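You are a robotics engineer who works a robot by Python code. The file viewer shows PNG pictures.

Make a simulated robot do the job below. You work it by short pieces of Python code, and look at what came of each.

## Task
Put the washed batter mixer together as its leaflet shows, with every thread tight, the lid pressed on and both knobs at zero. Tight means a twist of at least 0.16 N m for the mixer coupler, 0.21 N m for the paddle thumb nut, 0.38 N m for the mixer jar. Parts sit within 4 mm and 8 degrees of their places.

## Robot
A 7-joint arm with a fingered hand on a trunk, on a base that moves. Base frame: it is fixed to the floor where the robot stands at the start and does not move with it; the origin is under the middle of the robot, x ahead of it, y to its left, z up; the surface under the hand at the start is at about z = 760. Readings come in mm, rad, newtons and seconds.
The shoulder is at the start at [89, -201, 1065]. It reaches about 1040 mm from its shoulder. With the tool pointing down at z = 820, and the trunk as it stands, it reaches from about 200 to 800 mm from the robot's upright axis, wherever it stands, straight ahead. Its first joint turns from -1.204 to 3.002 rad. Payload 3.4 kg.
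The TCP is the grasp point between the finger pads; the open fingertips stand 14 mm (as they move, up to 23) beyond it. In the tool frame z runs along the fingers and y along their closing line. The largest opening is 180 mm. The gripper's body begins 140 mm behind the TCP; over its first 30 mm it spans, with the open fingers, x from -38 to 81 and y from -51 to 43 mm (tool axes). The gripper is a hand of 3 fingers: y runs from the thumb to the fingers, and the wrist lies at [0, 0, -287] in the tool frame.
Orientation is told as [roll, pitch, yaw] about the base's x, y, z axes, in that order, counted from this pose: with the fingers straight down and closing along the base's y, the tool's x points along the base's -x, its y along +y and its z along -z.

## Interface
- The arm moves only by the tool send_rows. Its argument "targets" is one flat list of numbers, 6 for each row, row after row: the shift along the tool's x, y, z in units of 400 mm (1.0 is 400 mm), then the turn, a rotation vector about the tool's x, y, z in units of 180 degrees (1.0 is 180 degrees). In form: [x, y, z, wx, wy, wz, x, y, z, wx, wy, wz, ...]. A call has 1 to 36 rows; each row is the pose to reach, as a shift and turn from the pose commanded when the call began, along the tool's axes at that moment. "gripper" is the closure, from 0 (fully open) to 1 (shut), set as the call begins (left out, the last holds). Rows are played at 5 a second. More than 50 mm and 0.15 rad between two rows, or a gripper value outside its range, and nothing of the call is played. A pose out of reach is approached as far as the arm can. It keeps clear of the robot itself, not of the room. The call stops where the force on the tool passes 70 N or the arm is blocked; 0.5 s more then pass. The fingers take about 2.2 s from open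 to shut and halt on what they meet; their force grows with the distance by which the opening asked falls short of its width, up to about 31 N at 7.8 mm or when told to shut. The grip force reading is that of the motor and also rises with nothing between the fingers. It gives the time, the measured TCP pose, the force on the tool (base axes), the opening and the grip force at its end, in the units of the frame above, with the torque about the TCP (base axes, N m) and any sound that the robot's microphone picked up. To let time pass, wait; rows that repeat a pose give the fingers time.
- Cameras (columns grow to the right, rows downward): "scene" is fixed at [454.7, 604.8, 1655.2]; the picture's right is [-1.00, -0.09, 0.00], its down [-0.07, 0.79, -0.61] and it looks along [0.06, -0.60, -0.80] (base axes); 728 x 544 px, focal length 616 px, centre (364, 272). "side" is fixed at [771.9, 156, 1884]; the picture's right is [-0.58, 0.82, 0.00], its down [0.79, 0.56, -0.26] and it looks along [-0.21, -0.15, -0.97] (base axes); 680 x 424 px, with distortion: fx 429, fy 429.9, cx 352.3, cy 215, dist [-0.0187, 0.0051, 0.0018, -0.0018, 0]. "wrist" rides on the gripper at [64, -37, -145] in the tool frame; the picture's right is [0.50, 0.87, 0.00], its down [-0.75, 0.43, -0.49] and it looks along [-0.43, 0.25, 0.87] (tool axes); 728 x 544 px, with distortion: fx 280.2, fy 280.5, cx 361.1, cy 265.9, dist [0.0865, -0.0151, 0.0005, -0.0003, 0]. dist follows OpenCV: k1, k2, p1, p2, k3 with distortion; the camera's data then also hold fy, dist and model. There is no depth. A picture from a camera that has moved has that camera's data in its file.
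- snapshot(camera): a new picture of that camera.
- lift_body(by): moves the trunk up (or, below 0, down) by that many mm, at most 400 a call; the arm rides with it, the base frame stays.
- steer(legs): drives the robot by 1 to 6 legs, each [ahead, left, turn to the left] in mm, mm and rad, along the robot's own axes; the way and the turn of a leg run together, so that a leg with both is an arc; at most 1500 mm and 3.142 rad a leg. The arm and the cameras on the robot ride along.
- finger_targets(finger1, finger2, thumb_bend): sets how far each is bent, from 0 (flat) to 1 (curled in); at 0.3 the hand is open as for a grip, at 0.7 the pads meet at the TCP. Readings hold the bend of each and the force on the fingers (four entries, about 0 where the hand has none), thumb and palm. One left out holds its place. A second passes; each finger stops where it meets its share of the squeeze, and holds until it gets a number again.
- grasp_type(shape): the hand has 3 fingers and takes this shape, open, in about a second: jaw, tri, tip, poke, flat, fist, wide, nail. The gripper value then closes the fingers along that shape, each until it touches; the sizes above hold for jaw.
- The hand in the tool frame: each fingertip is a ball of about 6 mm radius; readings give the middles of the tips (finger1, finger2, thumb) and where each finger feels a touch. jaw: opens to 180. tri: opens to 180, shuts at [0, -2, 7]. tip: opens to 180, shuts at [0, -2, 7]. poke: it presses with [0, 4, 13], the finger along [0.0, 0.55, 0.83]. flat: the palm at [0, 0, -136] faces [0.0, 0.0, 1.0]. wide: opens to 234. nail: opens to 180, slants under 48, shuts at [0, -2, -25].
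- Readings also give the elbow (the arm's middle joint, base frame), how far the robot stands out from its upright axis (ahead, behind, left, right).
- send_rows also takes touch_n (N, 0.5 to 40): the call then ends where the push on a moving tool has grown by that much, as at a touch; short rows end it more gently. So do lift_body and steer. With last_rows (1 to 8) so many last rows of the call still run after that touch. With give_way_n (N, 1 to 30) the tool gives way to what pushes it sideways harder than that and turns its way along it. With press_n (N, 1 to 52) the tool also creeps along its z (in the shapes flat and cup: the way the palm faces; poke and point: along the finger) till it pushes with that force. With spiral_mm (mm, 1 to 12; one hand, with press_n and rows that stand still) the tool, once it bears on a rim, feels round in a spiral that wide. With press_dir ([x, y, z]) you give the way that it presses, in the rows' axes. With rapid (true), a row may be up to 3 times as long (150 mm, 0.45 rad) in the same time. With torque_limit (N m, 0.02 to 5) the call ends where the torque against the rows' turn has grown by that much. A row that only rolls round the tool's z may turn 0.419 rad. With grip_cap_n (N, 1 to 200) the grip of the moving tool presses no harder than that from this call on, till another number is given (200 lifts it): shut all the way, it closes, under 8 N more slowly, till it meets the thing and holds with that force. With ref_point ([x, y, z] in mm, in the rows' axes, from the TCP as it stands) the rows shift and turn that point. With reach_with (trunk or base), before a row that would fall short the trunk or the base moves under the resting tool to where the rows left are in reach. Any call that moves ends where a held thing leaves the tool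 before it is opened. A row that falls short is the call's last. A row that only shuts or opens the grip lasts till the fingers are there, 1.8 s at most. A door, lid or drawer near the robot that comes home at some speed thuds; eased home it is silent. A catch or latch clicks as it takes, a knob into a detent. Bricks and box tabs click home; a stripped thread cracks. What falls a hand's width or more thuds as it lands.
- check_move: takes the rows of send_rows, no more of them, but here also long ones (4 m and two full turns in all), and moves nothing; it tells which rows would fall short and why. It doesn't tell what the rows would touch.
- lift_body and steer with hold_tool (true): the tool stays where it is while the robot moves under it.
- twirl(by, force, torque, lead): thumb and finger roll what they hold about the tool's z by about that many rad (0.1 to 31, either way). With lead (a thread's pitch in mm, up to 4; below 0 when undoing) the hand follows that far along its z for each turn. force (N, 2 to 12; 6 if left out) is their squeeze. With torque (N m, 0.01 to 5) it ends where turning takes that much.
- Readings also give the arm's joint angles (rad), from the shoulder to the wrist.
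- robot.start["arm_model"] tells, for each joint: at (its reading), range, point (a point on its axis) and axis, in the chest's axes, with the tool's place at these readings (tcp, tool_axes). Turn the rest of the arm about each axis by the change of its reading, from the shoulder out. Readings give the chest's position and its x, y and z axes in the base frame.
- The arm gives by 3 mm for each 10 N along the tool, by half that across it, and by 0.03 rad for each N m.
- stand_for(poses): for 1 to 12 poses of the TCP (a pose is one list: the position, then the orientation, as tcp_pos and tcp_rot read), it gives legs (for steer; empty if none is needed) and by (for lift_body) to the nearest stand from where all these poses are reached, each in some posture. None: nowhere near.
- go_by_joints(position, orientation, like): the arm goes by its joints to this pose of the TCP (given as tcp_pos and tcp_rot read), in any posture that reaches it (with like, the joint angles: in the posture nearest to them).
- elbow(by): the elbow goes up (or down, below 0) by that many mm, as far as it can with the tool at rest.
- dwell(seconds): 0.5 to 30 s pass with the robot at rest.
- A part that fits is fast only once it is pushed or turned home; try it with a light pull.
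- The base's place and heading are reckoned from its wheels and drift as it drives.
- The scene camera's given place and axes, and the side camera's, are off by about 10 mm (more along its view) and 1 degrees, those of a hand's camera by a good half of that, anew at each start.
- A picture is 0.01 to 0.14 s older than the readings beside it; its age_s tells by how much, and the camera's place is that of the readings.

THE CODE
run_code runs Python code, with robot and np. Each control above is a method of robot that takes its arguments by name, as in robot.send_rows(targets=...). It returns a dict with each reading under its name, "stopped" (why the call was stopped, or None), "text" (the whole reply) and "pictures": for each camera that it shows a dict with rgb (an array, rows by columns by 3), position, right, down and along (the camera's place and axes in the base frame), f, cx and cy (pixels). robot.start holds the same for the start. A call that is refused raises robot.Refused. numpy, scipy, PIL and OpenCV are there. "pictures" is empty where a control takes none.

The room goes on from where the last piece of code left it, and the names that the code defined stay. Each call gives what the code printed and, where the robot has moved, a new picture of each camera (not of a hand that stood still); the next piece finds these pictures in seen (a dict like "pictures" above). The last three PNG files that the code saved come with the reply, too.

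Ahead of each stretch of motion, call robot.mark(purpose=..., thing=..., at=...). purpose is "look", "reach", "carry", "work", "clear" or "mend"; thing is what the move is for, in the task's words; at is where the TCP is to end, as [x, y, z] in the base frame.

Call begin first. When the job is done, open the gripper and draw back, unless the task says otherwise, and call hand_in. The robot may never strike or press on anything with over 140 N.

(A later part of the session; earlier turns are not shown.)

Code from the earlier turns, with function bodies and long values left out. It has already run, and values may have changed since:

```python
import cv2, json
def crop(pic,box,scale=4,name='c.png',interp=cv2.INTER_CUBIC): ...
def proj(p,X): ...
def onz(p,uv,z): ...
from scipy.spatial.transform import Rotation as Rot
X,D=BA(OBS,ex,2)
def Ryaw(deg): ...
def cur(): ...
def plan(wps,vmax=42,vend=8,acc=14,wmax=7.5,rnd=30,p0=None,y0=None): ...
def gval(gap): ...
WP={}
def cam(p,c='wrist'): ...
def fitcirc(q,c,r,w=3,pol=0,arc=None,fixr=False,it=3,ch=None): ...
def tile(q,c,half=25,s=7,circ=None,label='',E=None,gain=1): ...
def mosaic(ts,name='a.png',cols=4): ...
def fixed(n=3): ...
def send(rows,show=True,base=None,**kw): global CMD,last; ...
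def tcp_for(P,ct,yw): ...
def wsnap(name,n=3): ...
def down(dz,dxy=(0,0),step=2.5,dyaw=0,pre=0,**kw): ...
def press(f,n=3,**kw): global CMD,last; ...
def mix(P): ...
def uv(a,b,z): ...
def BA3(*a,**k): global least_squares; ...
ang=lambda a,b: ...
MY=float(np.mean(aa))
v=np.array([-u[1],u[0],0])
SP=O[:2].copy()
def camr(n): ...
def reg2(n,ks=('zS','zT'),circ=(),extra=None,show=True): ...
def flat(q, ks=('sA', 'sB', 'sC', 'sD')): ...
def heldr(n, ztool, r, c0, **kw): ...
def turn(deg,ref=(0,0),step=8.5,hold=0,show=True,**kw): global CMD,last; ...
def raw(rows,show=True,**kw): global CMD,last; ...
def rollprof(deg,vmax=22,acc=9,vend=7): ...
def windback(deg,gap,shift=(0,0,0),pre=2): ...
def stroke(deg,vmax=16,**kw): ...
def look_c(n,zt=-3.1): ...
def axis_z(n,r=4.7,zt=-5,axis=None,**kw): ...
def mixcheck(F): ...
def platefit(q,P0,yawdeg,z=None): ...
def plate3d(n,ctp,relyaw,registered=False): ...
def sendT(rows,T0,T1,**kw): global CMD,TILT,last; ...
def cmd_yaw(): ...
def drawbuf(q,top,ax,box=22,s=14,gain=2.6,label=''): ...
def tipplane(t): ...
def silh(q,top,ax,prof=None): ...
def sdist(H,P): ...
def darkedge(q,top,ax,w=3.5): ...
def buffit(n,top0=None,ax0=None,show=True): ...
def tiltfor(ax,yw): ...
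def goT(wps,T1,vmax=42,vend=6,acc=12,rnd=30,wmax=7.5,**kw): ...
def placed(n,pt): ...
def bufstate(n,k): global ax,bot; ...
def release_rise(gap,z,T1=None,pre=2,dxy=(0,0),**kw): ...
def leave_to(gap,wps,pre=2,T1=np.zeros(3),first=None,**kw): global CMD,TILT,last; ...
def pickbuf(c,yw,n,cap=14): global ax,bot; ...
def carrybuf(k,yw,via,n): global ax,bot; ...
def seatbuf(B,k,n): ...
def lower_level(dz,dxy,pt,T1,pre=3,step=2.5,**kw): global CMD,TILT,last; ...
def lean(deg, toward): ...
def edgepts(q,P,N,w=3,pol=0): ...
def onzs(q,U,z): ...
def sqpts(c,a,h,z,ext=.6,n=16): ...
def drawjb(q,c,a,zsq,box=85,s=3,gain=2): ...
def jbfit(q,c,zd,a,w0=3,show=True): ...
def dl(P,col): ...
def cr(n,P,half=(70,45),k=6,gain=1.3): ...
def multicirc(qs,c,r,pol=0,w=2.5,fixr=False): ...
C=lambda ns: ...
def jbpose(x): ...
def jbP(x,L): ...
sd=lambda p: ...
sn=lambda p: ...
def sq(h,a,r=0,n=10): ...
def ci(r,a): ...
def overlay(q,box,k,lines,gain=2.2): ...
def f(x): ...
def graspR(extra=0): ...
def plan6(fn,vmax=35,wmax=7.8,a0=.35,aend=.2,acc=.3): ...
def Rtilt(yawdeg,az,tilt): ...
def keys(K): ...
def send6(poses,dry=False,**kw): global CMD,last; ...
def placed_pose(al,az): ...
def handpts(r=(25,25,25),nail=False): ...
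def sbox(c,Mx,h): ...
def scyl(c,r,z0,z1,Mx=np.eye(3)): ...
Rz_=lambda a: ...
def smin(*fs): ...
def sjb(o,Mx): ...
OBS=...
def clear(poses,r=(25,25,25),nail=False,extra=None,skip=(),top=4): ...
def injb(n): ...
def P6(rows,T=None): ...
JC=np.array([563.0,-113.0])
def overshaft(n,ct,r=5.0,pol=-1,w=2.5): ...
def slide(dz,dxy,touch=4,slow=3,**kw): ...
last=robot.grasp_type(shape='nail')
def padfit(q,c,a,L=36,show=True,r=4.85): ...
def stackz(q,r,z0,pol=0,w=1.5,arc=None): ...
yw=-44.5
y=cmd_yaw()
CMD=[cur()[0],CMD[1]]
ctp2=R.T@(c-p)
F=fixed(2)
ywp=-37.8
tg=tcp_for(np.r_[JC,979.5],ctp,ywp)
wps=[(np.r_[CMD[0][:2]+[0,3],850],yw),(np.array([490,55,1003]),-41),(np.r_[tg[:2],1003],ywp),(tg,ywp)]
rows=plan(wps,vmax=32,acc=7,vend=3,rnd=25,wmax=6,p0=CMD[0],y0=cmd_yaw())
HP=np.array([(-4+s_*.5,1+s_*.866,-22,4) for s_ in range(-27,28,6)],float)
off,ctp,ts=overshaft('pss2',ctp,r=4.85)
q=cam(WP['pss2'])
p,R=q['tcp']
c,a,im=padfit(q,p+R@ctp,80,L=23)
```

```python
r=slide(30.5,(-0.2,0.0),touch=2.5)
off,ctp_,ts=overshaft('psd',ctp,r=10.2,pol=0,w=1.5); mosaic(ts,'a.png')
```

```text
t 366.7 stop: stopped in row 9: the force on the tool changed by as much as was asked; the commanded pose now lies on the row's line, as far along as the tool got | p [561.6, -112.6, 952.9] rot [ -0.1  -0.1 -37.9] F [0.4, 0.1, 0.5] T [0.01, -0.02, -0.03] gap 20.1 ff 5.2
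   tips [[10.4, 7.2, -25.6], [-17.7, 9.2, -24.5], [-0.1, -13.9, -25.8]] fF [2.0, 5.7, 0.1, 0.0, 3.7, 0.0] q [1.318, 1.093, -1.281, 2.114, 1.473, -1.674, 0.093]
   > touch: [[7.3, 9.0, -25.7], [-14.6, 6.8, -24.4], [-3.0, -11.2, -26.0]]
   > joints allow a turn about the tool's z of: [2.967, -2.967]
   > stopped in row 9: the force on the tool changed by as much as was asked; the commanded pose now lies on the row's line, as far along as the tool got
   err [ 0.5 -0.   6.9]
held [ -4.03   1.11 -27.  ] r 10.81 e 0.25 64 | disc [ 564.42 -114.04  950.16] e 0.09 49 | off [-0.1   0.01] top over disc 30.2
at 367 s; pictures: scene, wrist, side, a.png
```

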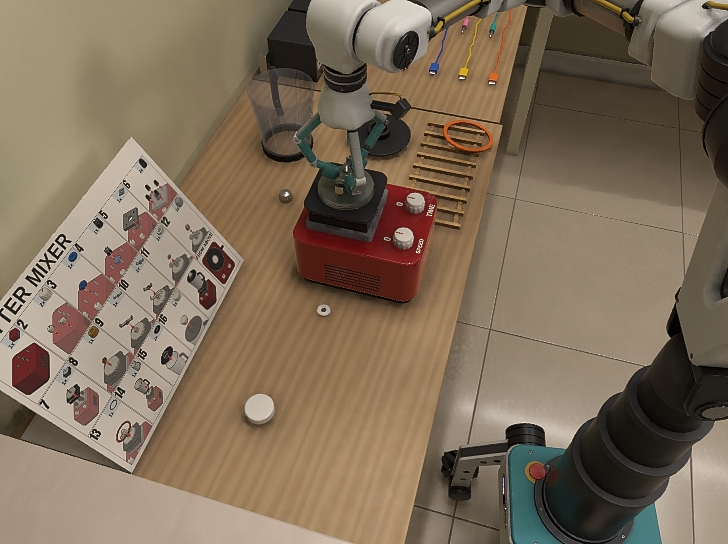

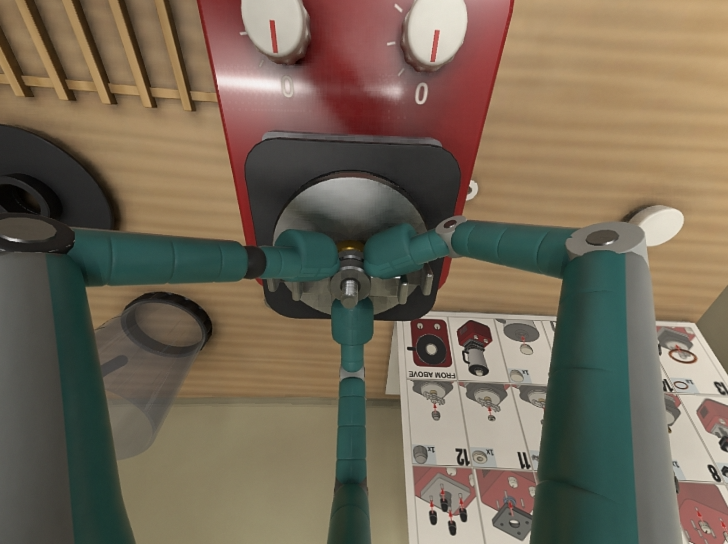

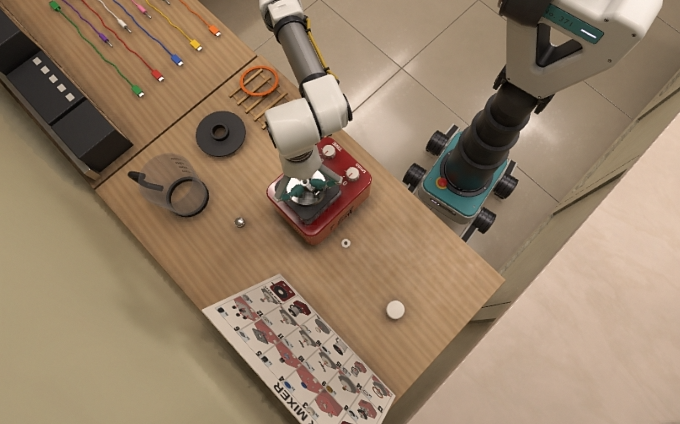

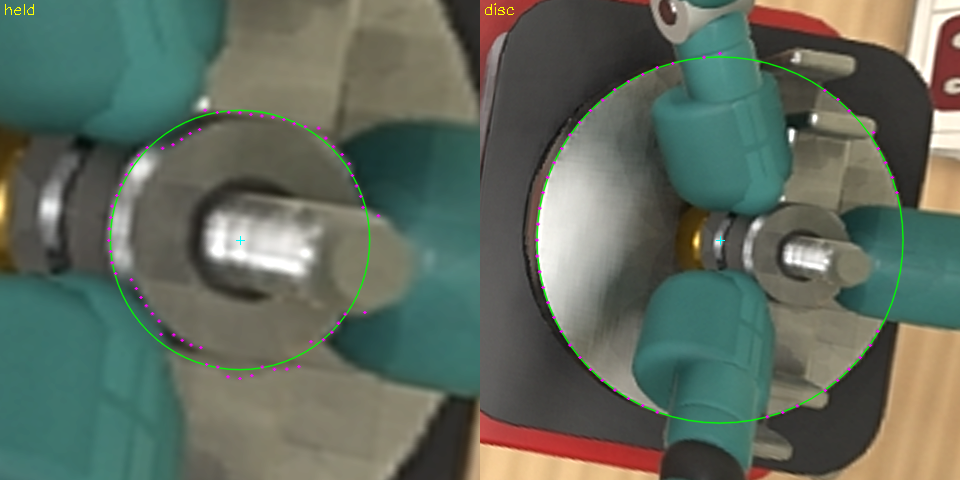

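```python
q=cam(WP['psd']); p,R=q['tcp']; F=fixed(3)
def inplane(q,uu,d2,offs):
    p,R=q['tcp']; o_=R.T@(q['position']-p); dd=R.T@(onz(q,uu,700)-q['position']); n_=np.array([-d2[1],d2[0],0]); n_*=np.sign(n_@o_)
    t=(offs-o_@n_)/(dd@n_); P=o_+t*dd; return np.round([P[:2]@d2,P[2]],1)
for offs in (7,9,11):
    print(offs,'knuckle',inplane(q,(602,237),np.array([.866,.5]),offs),'joint',inplane(q,(451,222),np.array([.866,.5]),offs),'thumb knuckle',inplane(q,(17,234),np.array([0,-1.]),offs))
H=handpts((13,20,14),True); W=p+H[:,:3]@R.T
ts=[]
for c_,box,k in (('scene',(280,50,430,220),6),('side',(255,120,360,240),8)):
    im=overlay(F[c_],box,k,[],gain=1.2)
    for w_,h in zip(W,H):
        U=(proj(F[c_],w_)[0]-box[:2]+.5)*k-.5; rr=h[3]*F[c_]['f']/np.linalg.norm(w_-F[c_]['position'])*k
        cv2.circle(im,(int(U[0]),int(U[1])),int(rr),(255,0,255),1)
    ts.append(im)
mosaic(ts,'a.png')
print(mix(X['wash']))
for n in ('plr','pld','pls2','m2','m4'):
    c_,r_,E,e=fitcirc(cam(WP[n]),np.r_[X['wash'][:2],764.8],4.6,w=3,pol=-1); print(n,np.round(c_,1),round(r_,2),round(e,2))
print(multicirc(C(['plr','pld','pls2','m2','m4','b1g','b2g']),np.r_[X['wash'][:2],764.8],4.6,-1))
```

```text
7 knuckle [ 76.2 -78.4] joint [ 51.4 -34.8] thumb knuckle [ 82.  -84.9]
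9 knuckle [ 74.9 -80.8] joint [ 51.  -38.7] thumb knuckle [ 80.3 -87. ]
11 knuckle [ 73.5 -83.2] joint [ 50.6 -42.7] thumb knuckle [ 78.7 -89. ]
[  5.4 132.5 763.9]
plr [590.3  13.8 764.8] 4.73 0.1
pld [591.6  14.8 764.8] 4.76 0.1
pls2 [590.5  14.8 764.8] 4.77 0.1
m2 [589.5  13.2 764.8] 4.64 0.1
m4 [590.5  13.7 764.8] 4.64 0.09
(array([590.65,  14.36, 765.26,   4.58]), 0.45, 315)
at 367 s; pictures: a.png
```

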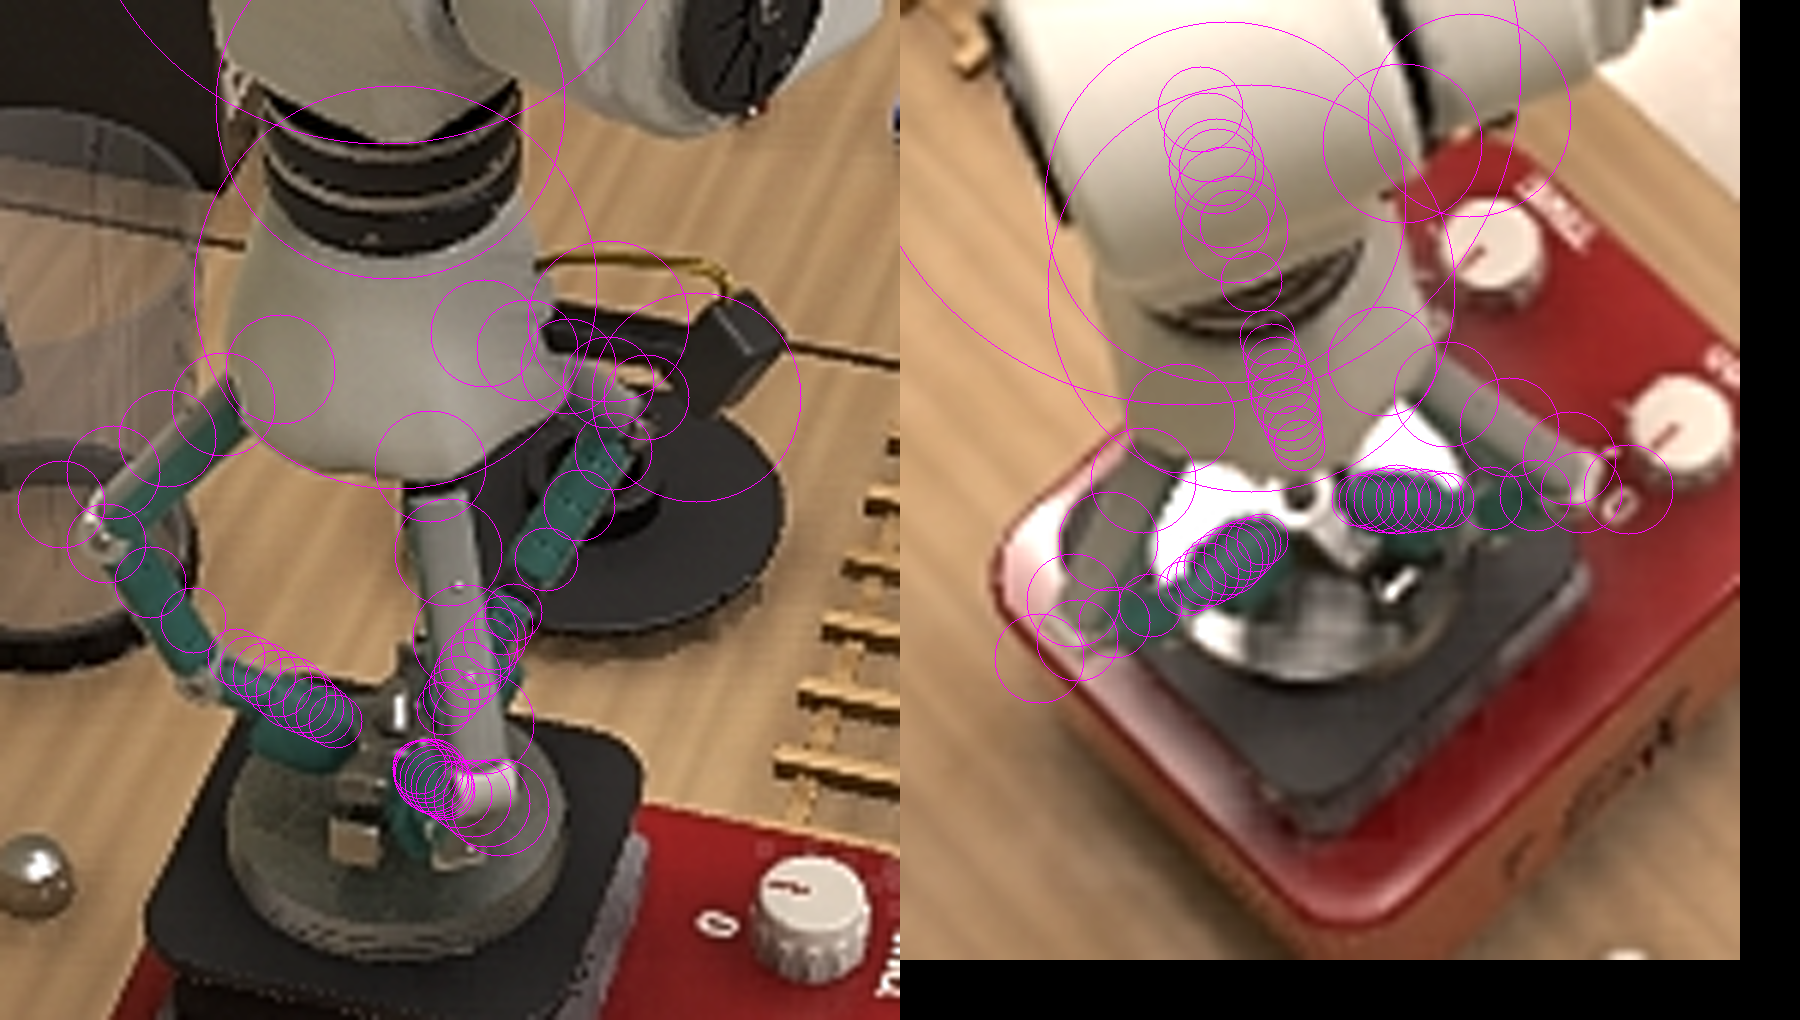

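```python
def handpts(r=(25,25,25),nail=False):
    P=[]
    for rr,d in zip(r,[(.866,.5),(-.866,.5),(0,-1)]):
        if nail: ch_=[(rr,-25,7.5),(rr+14,-29,11),(rr+37,-39,8),(74+.4*rr,-83,12),(36,-138,13)]
        else: ch_=[(rr,7,7.5),(rr+3,-2,11),(rr+.35*max(0,70-rr),-20,9),(70+.25*(rr-15),-65,12),(36,-138,13)]
        for a,b in zip(ch_[:-1],ch_[1:]):
            for t in np.linspace(0,1,5): v_=np.array(a)*(1-t)+np.array(b)*t; P.append((v_[0]*d[0],v_[0]*d[1],v_[1],v_[2]))
    P+=[(68,-39,-155,24),(45,-26,-170,20),(0,0,-172,43),(0,0,-220,42),(0,0,-287,72)]
    P+=[(30*np.cos(a),30*np.sin(a),-147,12) for a in np.radians(np.arange(0,360,30))]
    return np.array(P,float)
def srbox(c,Mx,h,rc):
    def f(P):
        Q=np.abs((P-c)@Mx); d2=Q[:,:2]-(h[:2]-rc); dxy=np.linalg.norm(np.maximum(d2,0),axis=1)+np.minimum(d2.max(1),0)-rc; d=np.c_[dxy,Q[:,2]-h[2]]
        return np.linalg.norm(np.maximum(d,0),axis=1)+np.minimum(d.max(1),0)
    return f
OBS['mixer']=smin(srbox(uv(-40,0,822),Rz_(MY),np.array([108,85,62.4]),22),scyl(X['kS'][:2],18,884,904.3),scyl(X['kT'][:2],18,884,904.3),sbox(uv(0,0,891),Rz_(MY),np.array([56,56,7.3])))
robot.mark(purpose='clear',thing='short paddle',at=[561.6,-112.6,1002])
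p=CMD[0].copy(); y=cmd_yaw()
rows=[(p,y),(p,y),(p+[0,0,.5],y)]+plan([(np.r_[p[:2],1003],y)],vmax=22,vend=12,acc=8,rnd=5,p0=p,y0=y)
send6(P6(rows),gripper=float(gval(36)),grip_cap_n=200)
q=cam(wsnap('psr')); print(stackz(q,10.3,28))
X['wash']=np.array([590.7,14.3,765.2])
for yw_ in (-68,-72,-75,-78,-82):
    clear([(X['wash']*[1,1,0]+3.5*v+[0,0,z_],Rtilt(yw_,260,1.5)) for z_ in (741,760,780,800)],(23,23,23),nail=True,skip=('table','wash'),top=2)
im=tile(q,uv(0,0,884.4),130,3); 
t_=np.radians(np.arange(0,91,10)); 
for P in [uv(a,85,884.4) for a in range(-120,46,10)]+[uv(46+22*np.cos(a),63+22*np.sin(a),884.4) for a in t_]:
    cv2.circle(im,(int((P[0]-SP[0]+130)*3),int((130-(P[1]-SP[1]))*3)),1,(0,255,0),-1)
q_=camr('b4s'); im2=tile(cam(WP['plr']),uv(0,0,884.4),130,3)
for P in [uv(a,85,884.4) for a in range(-120,46,10)]+[uv(46+22*np.cos(a),63+22*np.sin(a),884.4) for a in t_]:
    cv2.circle(im2,(int((P[0]-SP[0]+130)*3),int((130-(P[1]-SP[1]))*3)),1,(0,255,0),-1)
mosaic([im,im2],'a.png')
```

```text
t 368.6 stop: None | p [559.3, -112.2, 1001.1] rot [ -0.2  -0.1 -37.4] F [-0.6, 0.6, -0.5] T [0.0, 0.01, 0.01] gap 35.3 ff 0.0
   tips [[21.3, 12.2, -25.4], [-21.4, 12.1, -24.4], [-0.2, -23.3, -24.7]] fF [0.0, 0.1, 0.0, 0.0, 0.0, 0.1] q [1.389, 1.087, -1.223, 2.112, 1.564, -1.761, 0.093]
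   > joints allow a turn about the tool's z of: [2.793, -2.967]
   err [-2.3  0.4 -1.9]
(array([ 564.37127032, -114.26408115,  980.11515043]), 30.377194279237415, 10.74082134857835, 0.11168493365982357)
clearance [('mixer', (-3.6, 3, 54)), ('jb', (34.0, 3, 54))]
clearance [('mixer', (1.4, 0, 54)), ('jb', (35.1, 1, 62))]
clearance [('mixer', (3.5, 0, 36)), ('jb', (34.1, 3, 36))]
clearance [('mixer', (-0.6, 3, 34)), ('jb', (30.0, 3, 34))]
clearance [('mixer', (-6.4, 0, 34)), ('jb', (24.6, 3, 34))]
at 369 s; pictures: scene, wrist, side, a.png
```

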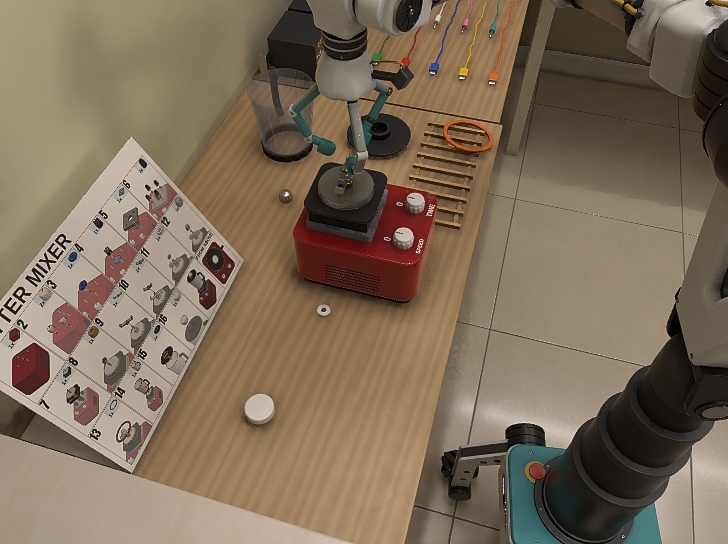

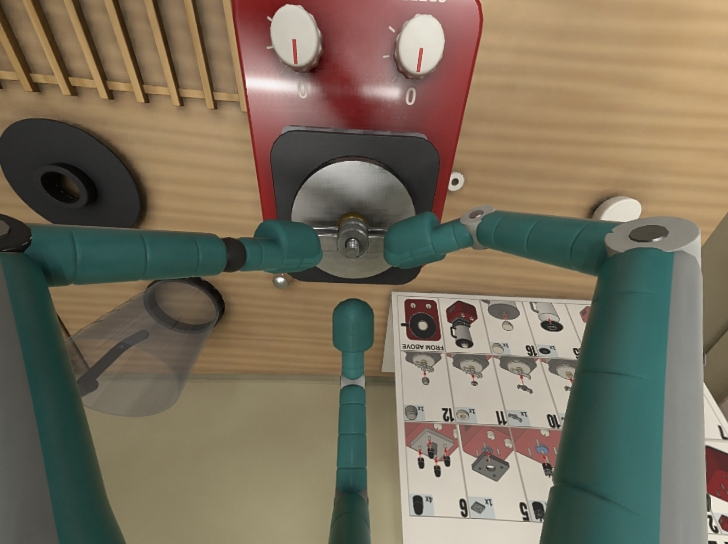

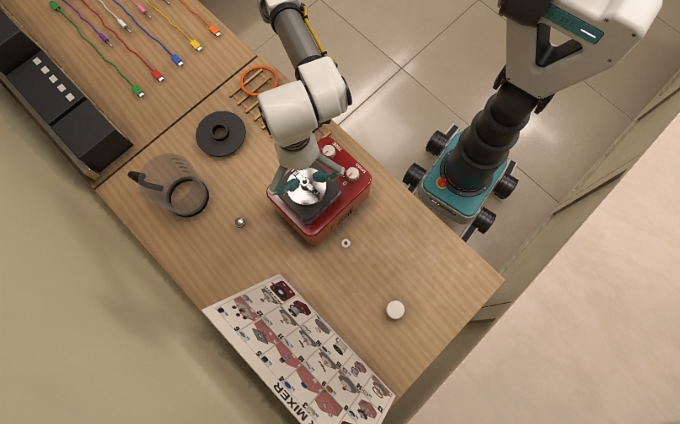

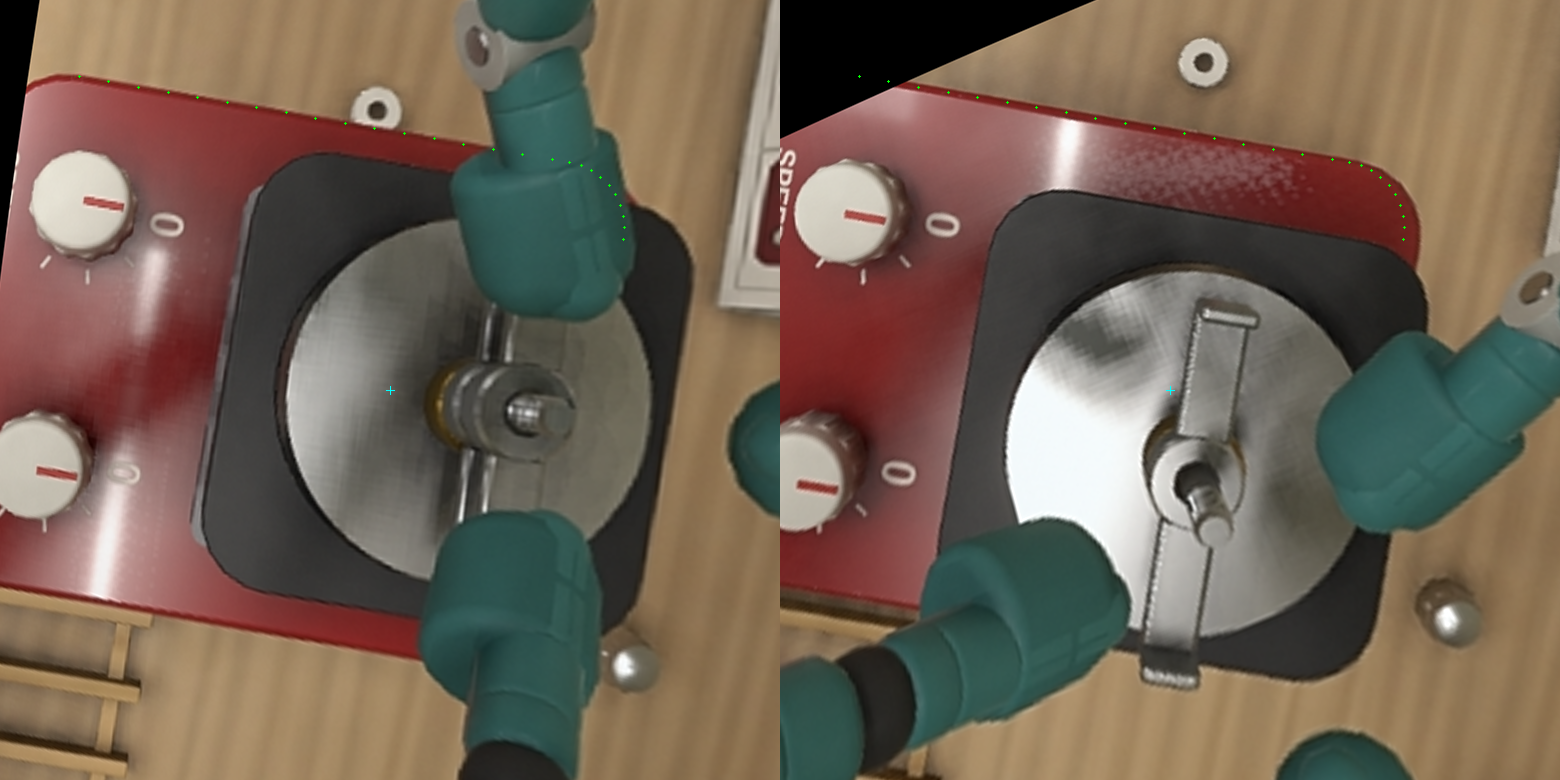

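```python
OBS['mixer']=smin(srbox(uv(-37.5,0,822),Rz_(MY),np.array([110.5,86,62.4]),23),scyl(X['kS'][:2],18,884,904.3),scyl(X['kT'][:2],18,884,904.3),sbox(uv(0,0,891),Rz_(MY),np.array([56,56,7.3])))
OBS['stack']=smin(scyl(JC,12,949,978),sbox(np.r_[JC,973],Rz_(80),np.array([41,6,9])),sbox(np.r_[JC,981],Rz_(80),np.array([28,6,8])))
yw=-71; TW=lean(7,80); Rw=Rot.from_rotvec(TW).as_matrix()@Ryaw(yw)
tipc=np.array([0,0,-25.]); land=X['wash']+8*v+[0,0,7.5]
tg=land+[0,0,9]-Rw@tipc
p0_=CMD[0].copy()
fn=keys([(0,*p0_,cmd_yaw(),80,0),(.3,578,0,1000,-52,80,-1),(.55,594,48,930,-67,80,-5),(.8,tg[0]+2,tg[1]+10,820,yw,80,-7),(1,*tg,yw,80,-7)])
print(np.degrees(Rot.from_matrix(fn(1)[1]@Rw.T).magnitude()))
poses=plan6(fn,vmax=36,aend=.12,acc=.25)
clear(poses+[(tg-[0,0,10],Rw)],(10,10,10),nail=True,top=5)
robot.mark(purpose='reach',thing='washer',at=[float(tg[0]),float(tg[1]),748])
send6(poses,gripper=float(gval(9))); TILT=TW.copy()
q=cam(wsnap('wah'))
c,r,E,e=fitcirc(q,X['wash'],12,w=2.5,pol=1); p,R=q['tcp']; print(c,r,e,len(E),np.round(np.array(last['fingertips'])@R.T+p-c,1))
mosaic([tile(q,X['wash'],30,8,[(c,r)],'',E)],'a.png')
```

```text
0.0
clearance [('wash', (-0.2, 14, 40)), ('table', (1.9, 14, 4)), ('mixer', (11.3, 13, 54)), ('jb', (23.7, 0, 40)), ('stack', (31.4, 1, 40))]
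t 371.7 stop: None | p [589.7, 18.4, 755.5] rot [ -3.6  -5.7 -70.6] F [0.1, -0.1, -0.1] T [0.01, 0.04, -0.01] gap 8.5 ff 0.2
   tips [[10.4, 6.2, -23.5], [-10.3, 5.8, -24.8], [0.1, -10.8, -24.7]] fF [0.1, 0.0, 0.1, 0.0, 0.0, 0.0] q [1.122, 0.654, -1.536, 1.812, 1.115, -1.534, 0.853]
   > joints allow a turn about the tool's z of: [2.618, -3.84]
   err [-1.9 -0.8 -1.4]
[588.17012824  15.28404526 765.2       ] 11.614489304101339 0.4000327522177223 39 [[ 3.8 18.8 11.4]
 [10.3 -0.6 14.8]
 [-8.8  3.8 14.7]]
at 372 s; pictures: scene, wrist, side, a.png
```

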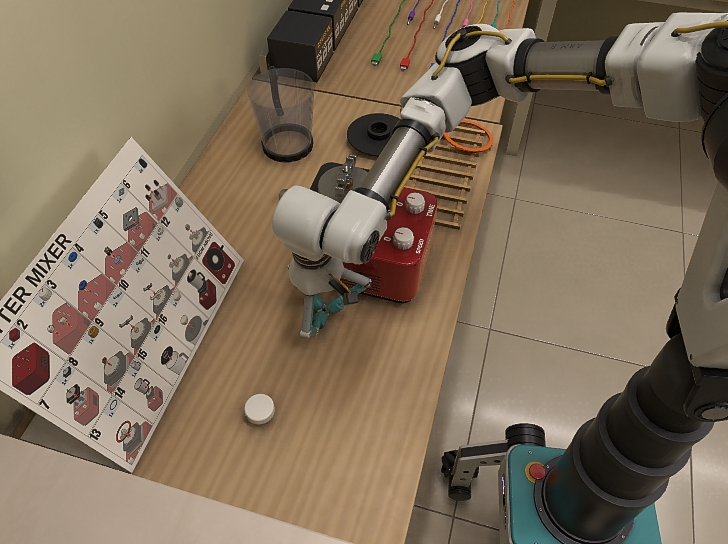

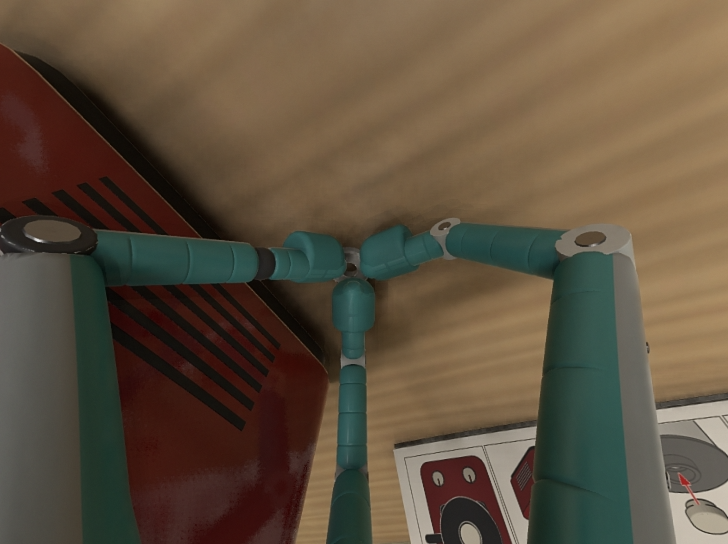

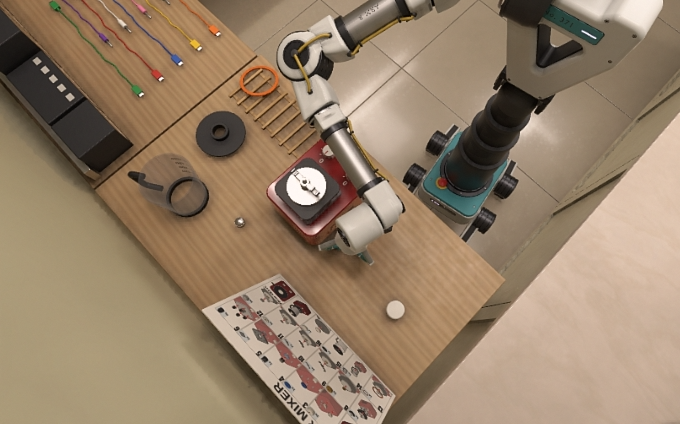

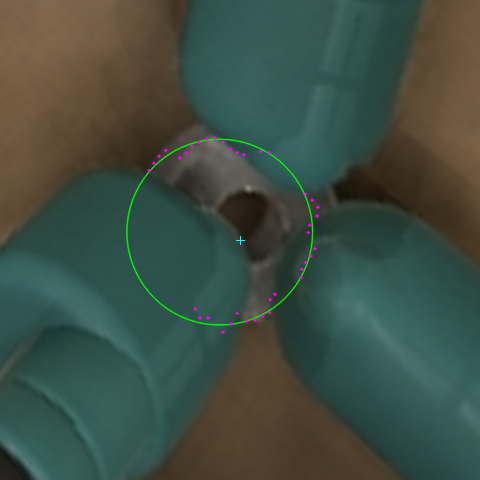

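```python
r=down(11,dxy=(2.8,1.3),step=2.2,pre=2,touch_n=2.0)
print(last.get('touch'))
```

```text
t 373.5 stop: stopped in row 5: the force on the tool changed by as much as was asked; the commanded pose now lies on the row's line, as far along as the tool got | p [590.9, 20.9, 746.9] rot [ -3.6  -5.8 -70.6] F [-0.2, 0.5, 1.7] T [0.01, 0.0, 0.0] gap 8.5 ff 0.1
   tips [[10.4, 6.2, -23.5], [-8.7, 6.4, -23.7], [-0.4, -10.3, -25.2]] fF [0.0, 0.1, 0.0, 0.1, 1.2, 0.0] q [1.114, 0.641, -1.539, 1.785, 1.107, -1.522, 0.845]
   > touch: [-, -, [0.6, -9.4, -18.5]]
   > joints allow a turn about the tool's z of: [2.618, -3.84]
   > stopped in row 5: the force on the tool changed by as much as was asked; the commanded pose now lies on the row's line, as far along as the tool got
   err [-3.5  0.4  1. ]
[None, None, [0.6, -9.4, -18.5]]
at 373 s; pictures: scene, wrist, side
```

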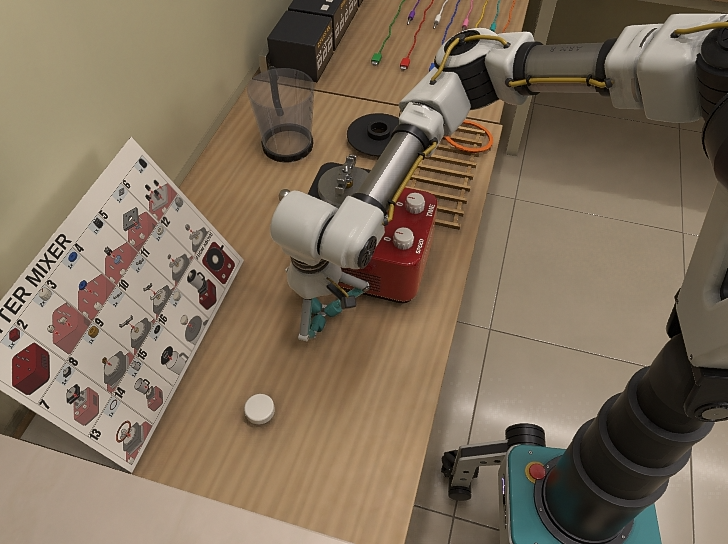

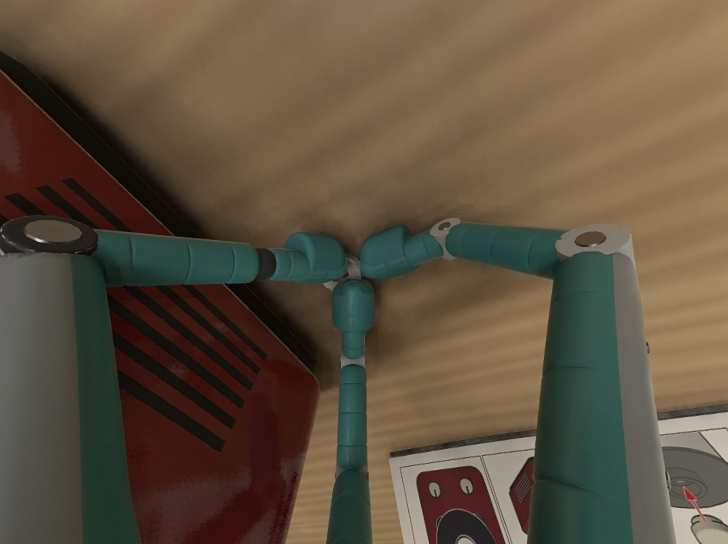

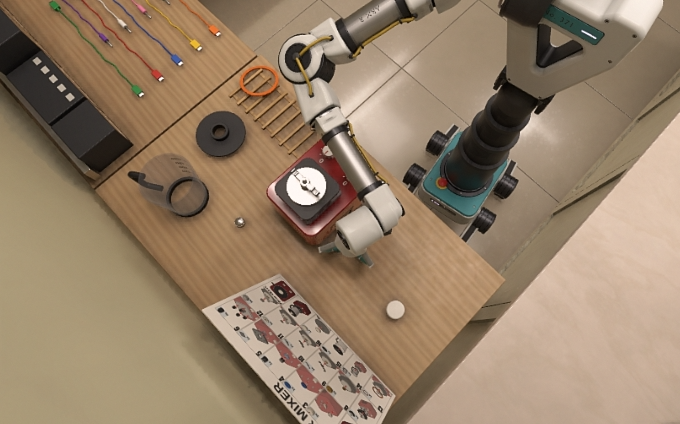

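```python
p=CMD[0].copy(); y=cmd_yaw()
rows=[(p+[0,0,-1.2],y)]+[(p+s_*v+[0,0,-1.3],y) for s_ in (2,6,12,18,24,28,30)]+[(p+30*v+[0,0,z_],y) for z_ in (2,8)]
send(rows)
q=cam(wsnap('wa2')); cw=X['wash']+30*v
mosaic([tile(q,cw,40,8,gain=1.5)],'a.png')
```

```text
t 376.0 stop: None | p [597.7, 49.6, 754.9] rot [ -3.2  -6.2 -70.8] F [0.4, 0.3, -0.3] T [0.02, 0.01, 0.0] gap 8.7 ff 0.1
   tips [[10.4, 6.2, -23.5], [-9.7, 5.7, -23.6], [-0.6, -11.0, -24.2]] fF [0.0, 0.0, 0.0, 0.0, 0.0, 0.0] q [1.121, 0.578, -1.534, 1.765, 1.1, -1.553, 0.88]
   > joints allow a turn about the tool's z of: [2.618, -4.014]
   err [ 1.6 -0.8  0. ]
at 376 s; pictures: scene, wrist, side, a.png
```

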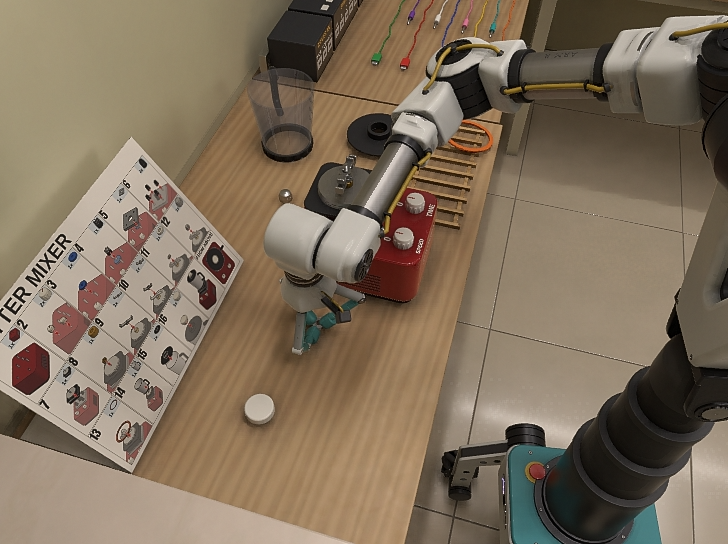

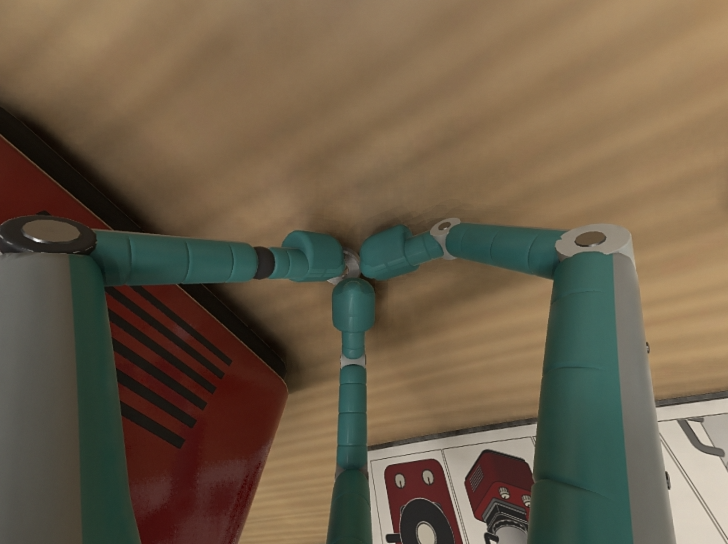

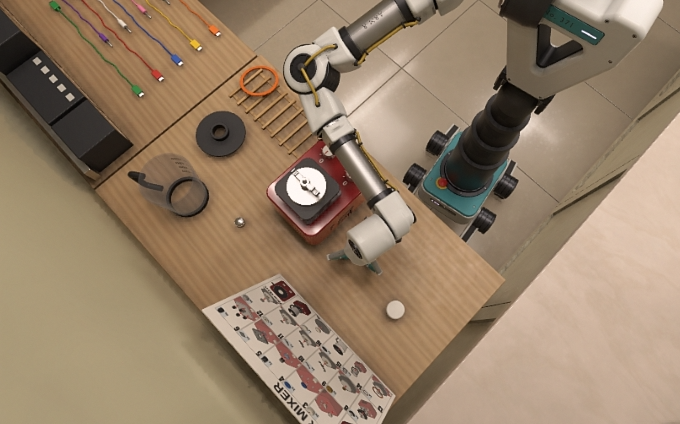

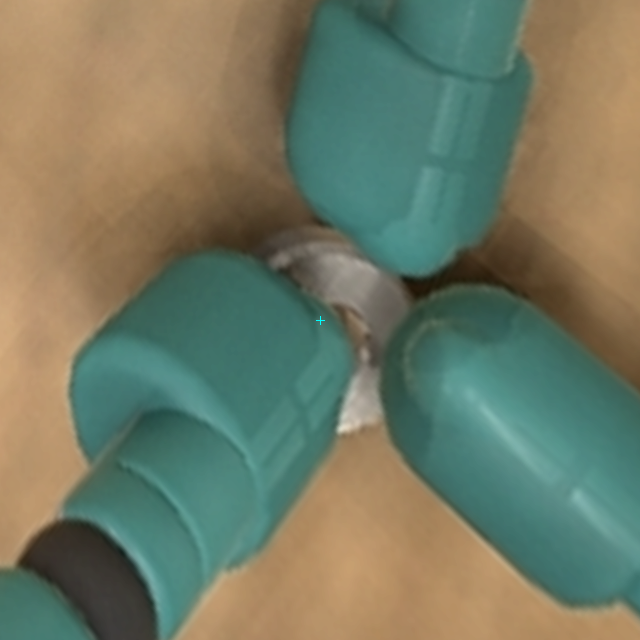

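```python
cw=cw+[1.2,-2.5,0]; OBS['wash']=scyl(cw[:2],12,760,765.3)
TN=lean(1.3,yw+90); Rn=Rot.from_rotvec(TN).as_matrix()@Ryaw(yw)
P0=CMD[0]+CMD[1]@tipc; P1=np.r_[cw[:2],778.5]; T0=TILT.copy()
def fn(s):
    R=Rot.from_rotvec(T0+(TN-T0)*s).as_matrix()@Ryaw(yw); return P0+(P1-P0)*s+[0,0,4*np.sin(np.pi*s)]-R@tipc,R
poses=[fn(s) for s in (.2,.5,.8,1)]
clear(poses+[(poses[-1][0]-[0,0,12],Rn)],(24,24,24),nail=True,skip=('table',),top=3)
send6(poses,gripper=float(gval(34))); TILT=TN.copy()
q=cam(wsnap('wa3'))
c,r,E,e=fitcirc(q,cw,4.6,w=3,pol=-1); p,R=q['tcp']; print(c,r,e,len(E),R.T@(c-p))
mosaic([tile(q,cw,30,8,[(c,r)],'',E)],'a.png')
```

```text
clearance [('wash', (4.5, 4, 0)), ('mixer', (21.6, 3, 54)), ('stack', (56.6, 4, 64))]
t 377.3 stop: None | p [598.3, 41.0, 753.8] rot [ -1.4  -0.6 -70.6] F [0.2, -0.5, -0.1] T [-0.03, -0.01, 0.03] gap 33.6 ff 0.0
   tips [[20.1, 12.4, -24.2], [-20.0, 10.4, -24.1], [0.5, -22.9, -25.2]] fF [0.1, 0.0, 0.0, 0.1, 0.0, 0.0] q [1.094, 0.654, -1.485, 1.789, 1.138, -1.464, 0.812]
   > joints allow a turn about the tool's z of: [2.793, -3.84]
   err [ 1.8 -0.2  0.3]
[594.63424126  43.19855793 765.2       ] 4.667111153204713 0.08525893740538981 72 [  2.7540873   -2.13350091 -13.07265006]
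at 377 s; pictures: scene, wrist, side, a.png
```

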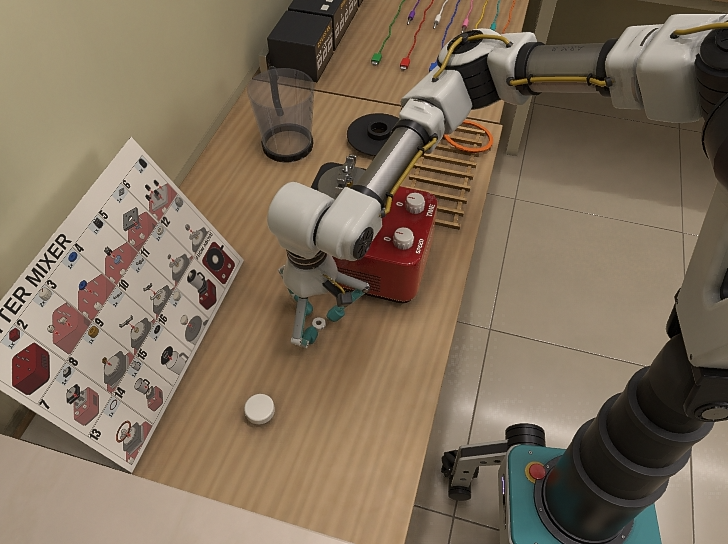

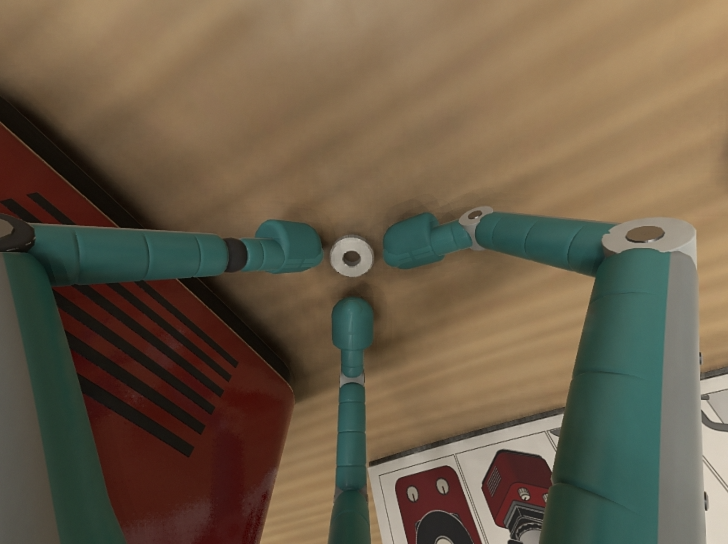

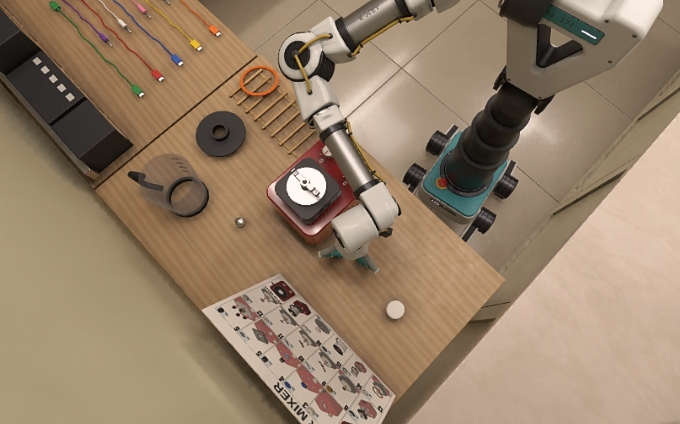

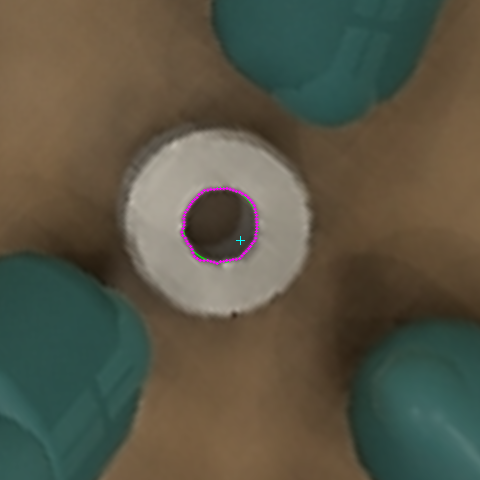

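```python
dxy=(c-(p+R@tipc))[:2]*0.9; print(dxy)
r=down(p[2]-742+3,dxy=dxy,step=2.5,pre=2,touch_n=2.5)
assert cur()[0][2]<744.5
press(6,n=3)
press(6,n=8,gripper=1.0,grip_cap_n=5)
q=cam(wsnap('wag')); p,R=q['tcp']
c,r,E,e=fitcirc(q,c,4.6,w=3,pol=-1); ctw=R.T@(c-p); print(c,r,e,ctw)
mosaic([tile(q,c,30,8,[(c,r)],'',E)],'a.png')
```

```text
[-2.84632976  1.55621197]
t 378.8 stop: None | p [594.8, 41.3, 741.5] rot [ -1.4  -0.6 -70.6] F [-0.1, 0.2, 1.0] T [0.05, -0.03, -0.02] gap 33.7 ff 0.1
   tips [[20.1, 12.2, -24.7], [-20.0, 10.4, -24.1], [0.5, -22.9, -25.2]] fF [0.8, 0.2, 0.1, 0.0, 0.1, 0.0] q [1.079, 0.646, -1.492, 1.775, 1.121, -1.449, 0.813]
   > touch: [[16.1, 13.4, -18.4], -, -]
   > joints allow a turn about the tool's z of: [3.316, -3.84]
   err [ 1.1 -1.4  1.1]
t 379.6 stop: None | p [594.8, 41.3, 741.0] rot [ -1.2  -0.4 -70.8] F [-0.6, 0.3, 5.8] T [0.03, 0.06, -0.03] gap 34.6 ff 0.0
   tips [[19.9, 10.4, -25.3], [-20.6, 11.2, -25.0], [0.5, -22.9, -25.2]] fF [1.4, 1.3, 0.0, 0.1, 2.8, 0.0] q [1.077, 0.646, -1.492, 1.773, 1.119, -1.447, 0.812]
   > mean force: [0.08, -0.05, 3.33]
   > touch: [[18.0, 12.8, -18.7], [-14.6, 13.0, -18.7], [2.5, -23.0, -18.1]]
   > joints allow a turn about the tool's z of: [3.316, -3.84]
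t 381.4 stop: None | p [596.3, 42.1, 740.0] rot [ -1.4  -0.6 -70.7] F [-0.9, -0.7, 5.4] T [-0.02, 0.01, -0.02] gap 21.9 ff 4.7
   tips [[14.8, 7.5, -25.8], [-14.6, 7.4, -25.8], [-0.1, -16.2, -25.2]] fF [4.3, 4.4, 0.0, 0.1, 6.1, 0.0] q [1.075, 0.644, -1.492, 1.772, 1.119, -1.447, 0.81]
   > mean force: [-0.53, -0.2, 5.37]
   > touch: [[11.4, 6.4, -24.4], [-9.3, 5.9, -24.3], [0.5, -13.4, -21.7]]
   > joints allow a turn about the tool's z of: [3.316, -3.84]
[595.61817463  42.97459119 765.2       ] 4.665354221915083 0.09949432233718847 [  1.08213869  -0.78072887 -25.95747438]
at 381 s; pictures: scene, wrist, side, a.png
```

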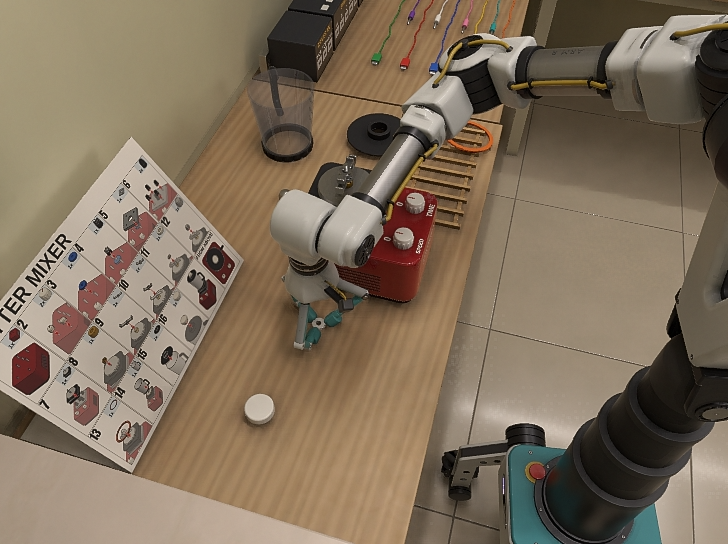

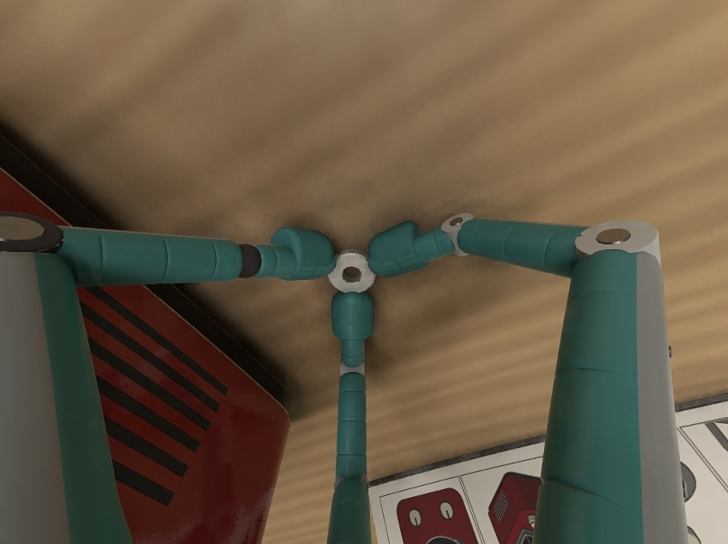

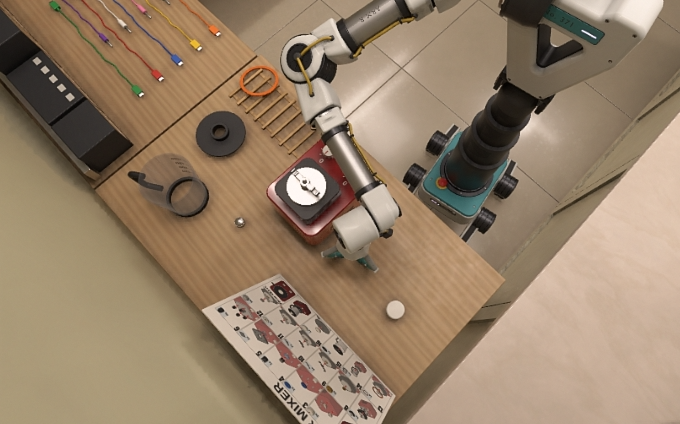

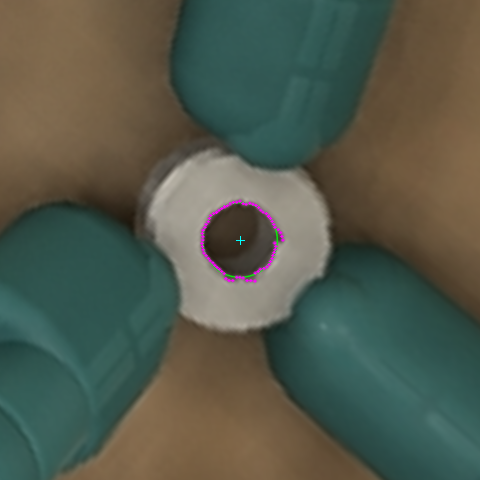

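```python
robot.mark(purpose='carry',thing='washer',at=[563,-113,962])
p=CMD[0].copy(); y=cmd_yaw()
send([(p+[0,0,z_],y) for z_ in (2,5,10,16,22)])
CMD=[cur()[0],CMD[1]]
q=cam(wsnap('wal')); p,R=q['tcp']
c,r,E,e=fitcirc(q,p+R@ctw,4.6,w=3,pol=-1); print(c,r,e,R.T@(c-p))
mosaic([tile(q,c,30,8,[(c,r)],'',E)],'a.png')
```

```text
t 382.9 stop: stopped in row 5: the held thing left the tool; the commanded pose is now the measured one | p [597.6, 39.9, 751.8] rot [ -1.2   0.1 -70.9] F [-0.2, -0.1, 0.3] T [0.04, 0.01, -0.03] gap 4.1 ff 0.1
   tips [[6.1, 3.7, -25.7], [-5.9, 3.7, -25.0], [-0.2, -9.0, -24.7]] fF [0.1, 0.0, 0.0, 0.0, 0.1, 0.0] q [1.084, 0.658, -1.473, 1.794, 1.136, -1.461, 0.81]
   > joints allow a turn about the tool's z of: [2.793, -3.84]
   > stopped in row 5: the held thing left the tool; the commanded pose is now the measured one
   err [  1.3  -2.2 -10.2]
[594.89668111  42.83989503 779.03833638] 3.825848083867042 0.5049691439747201 [  1.33768733  -1.84803341 -25.93402896]
at 383 s; pictures: scene, wrist, side, a.png
```

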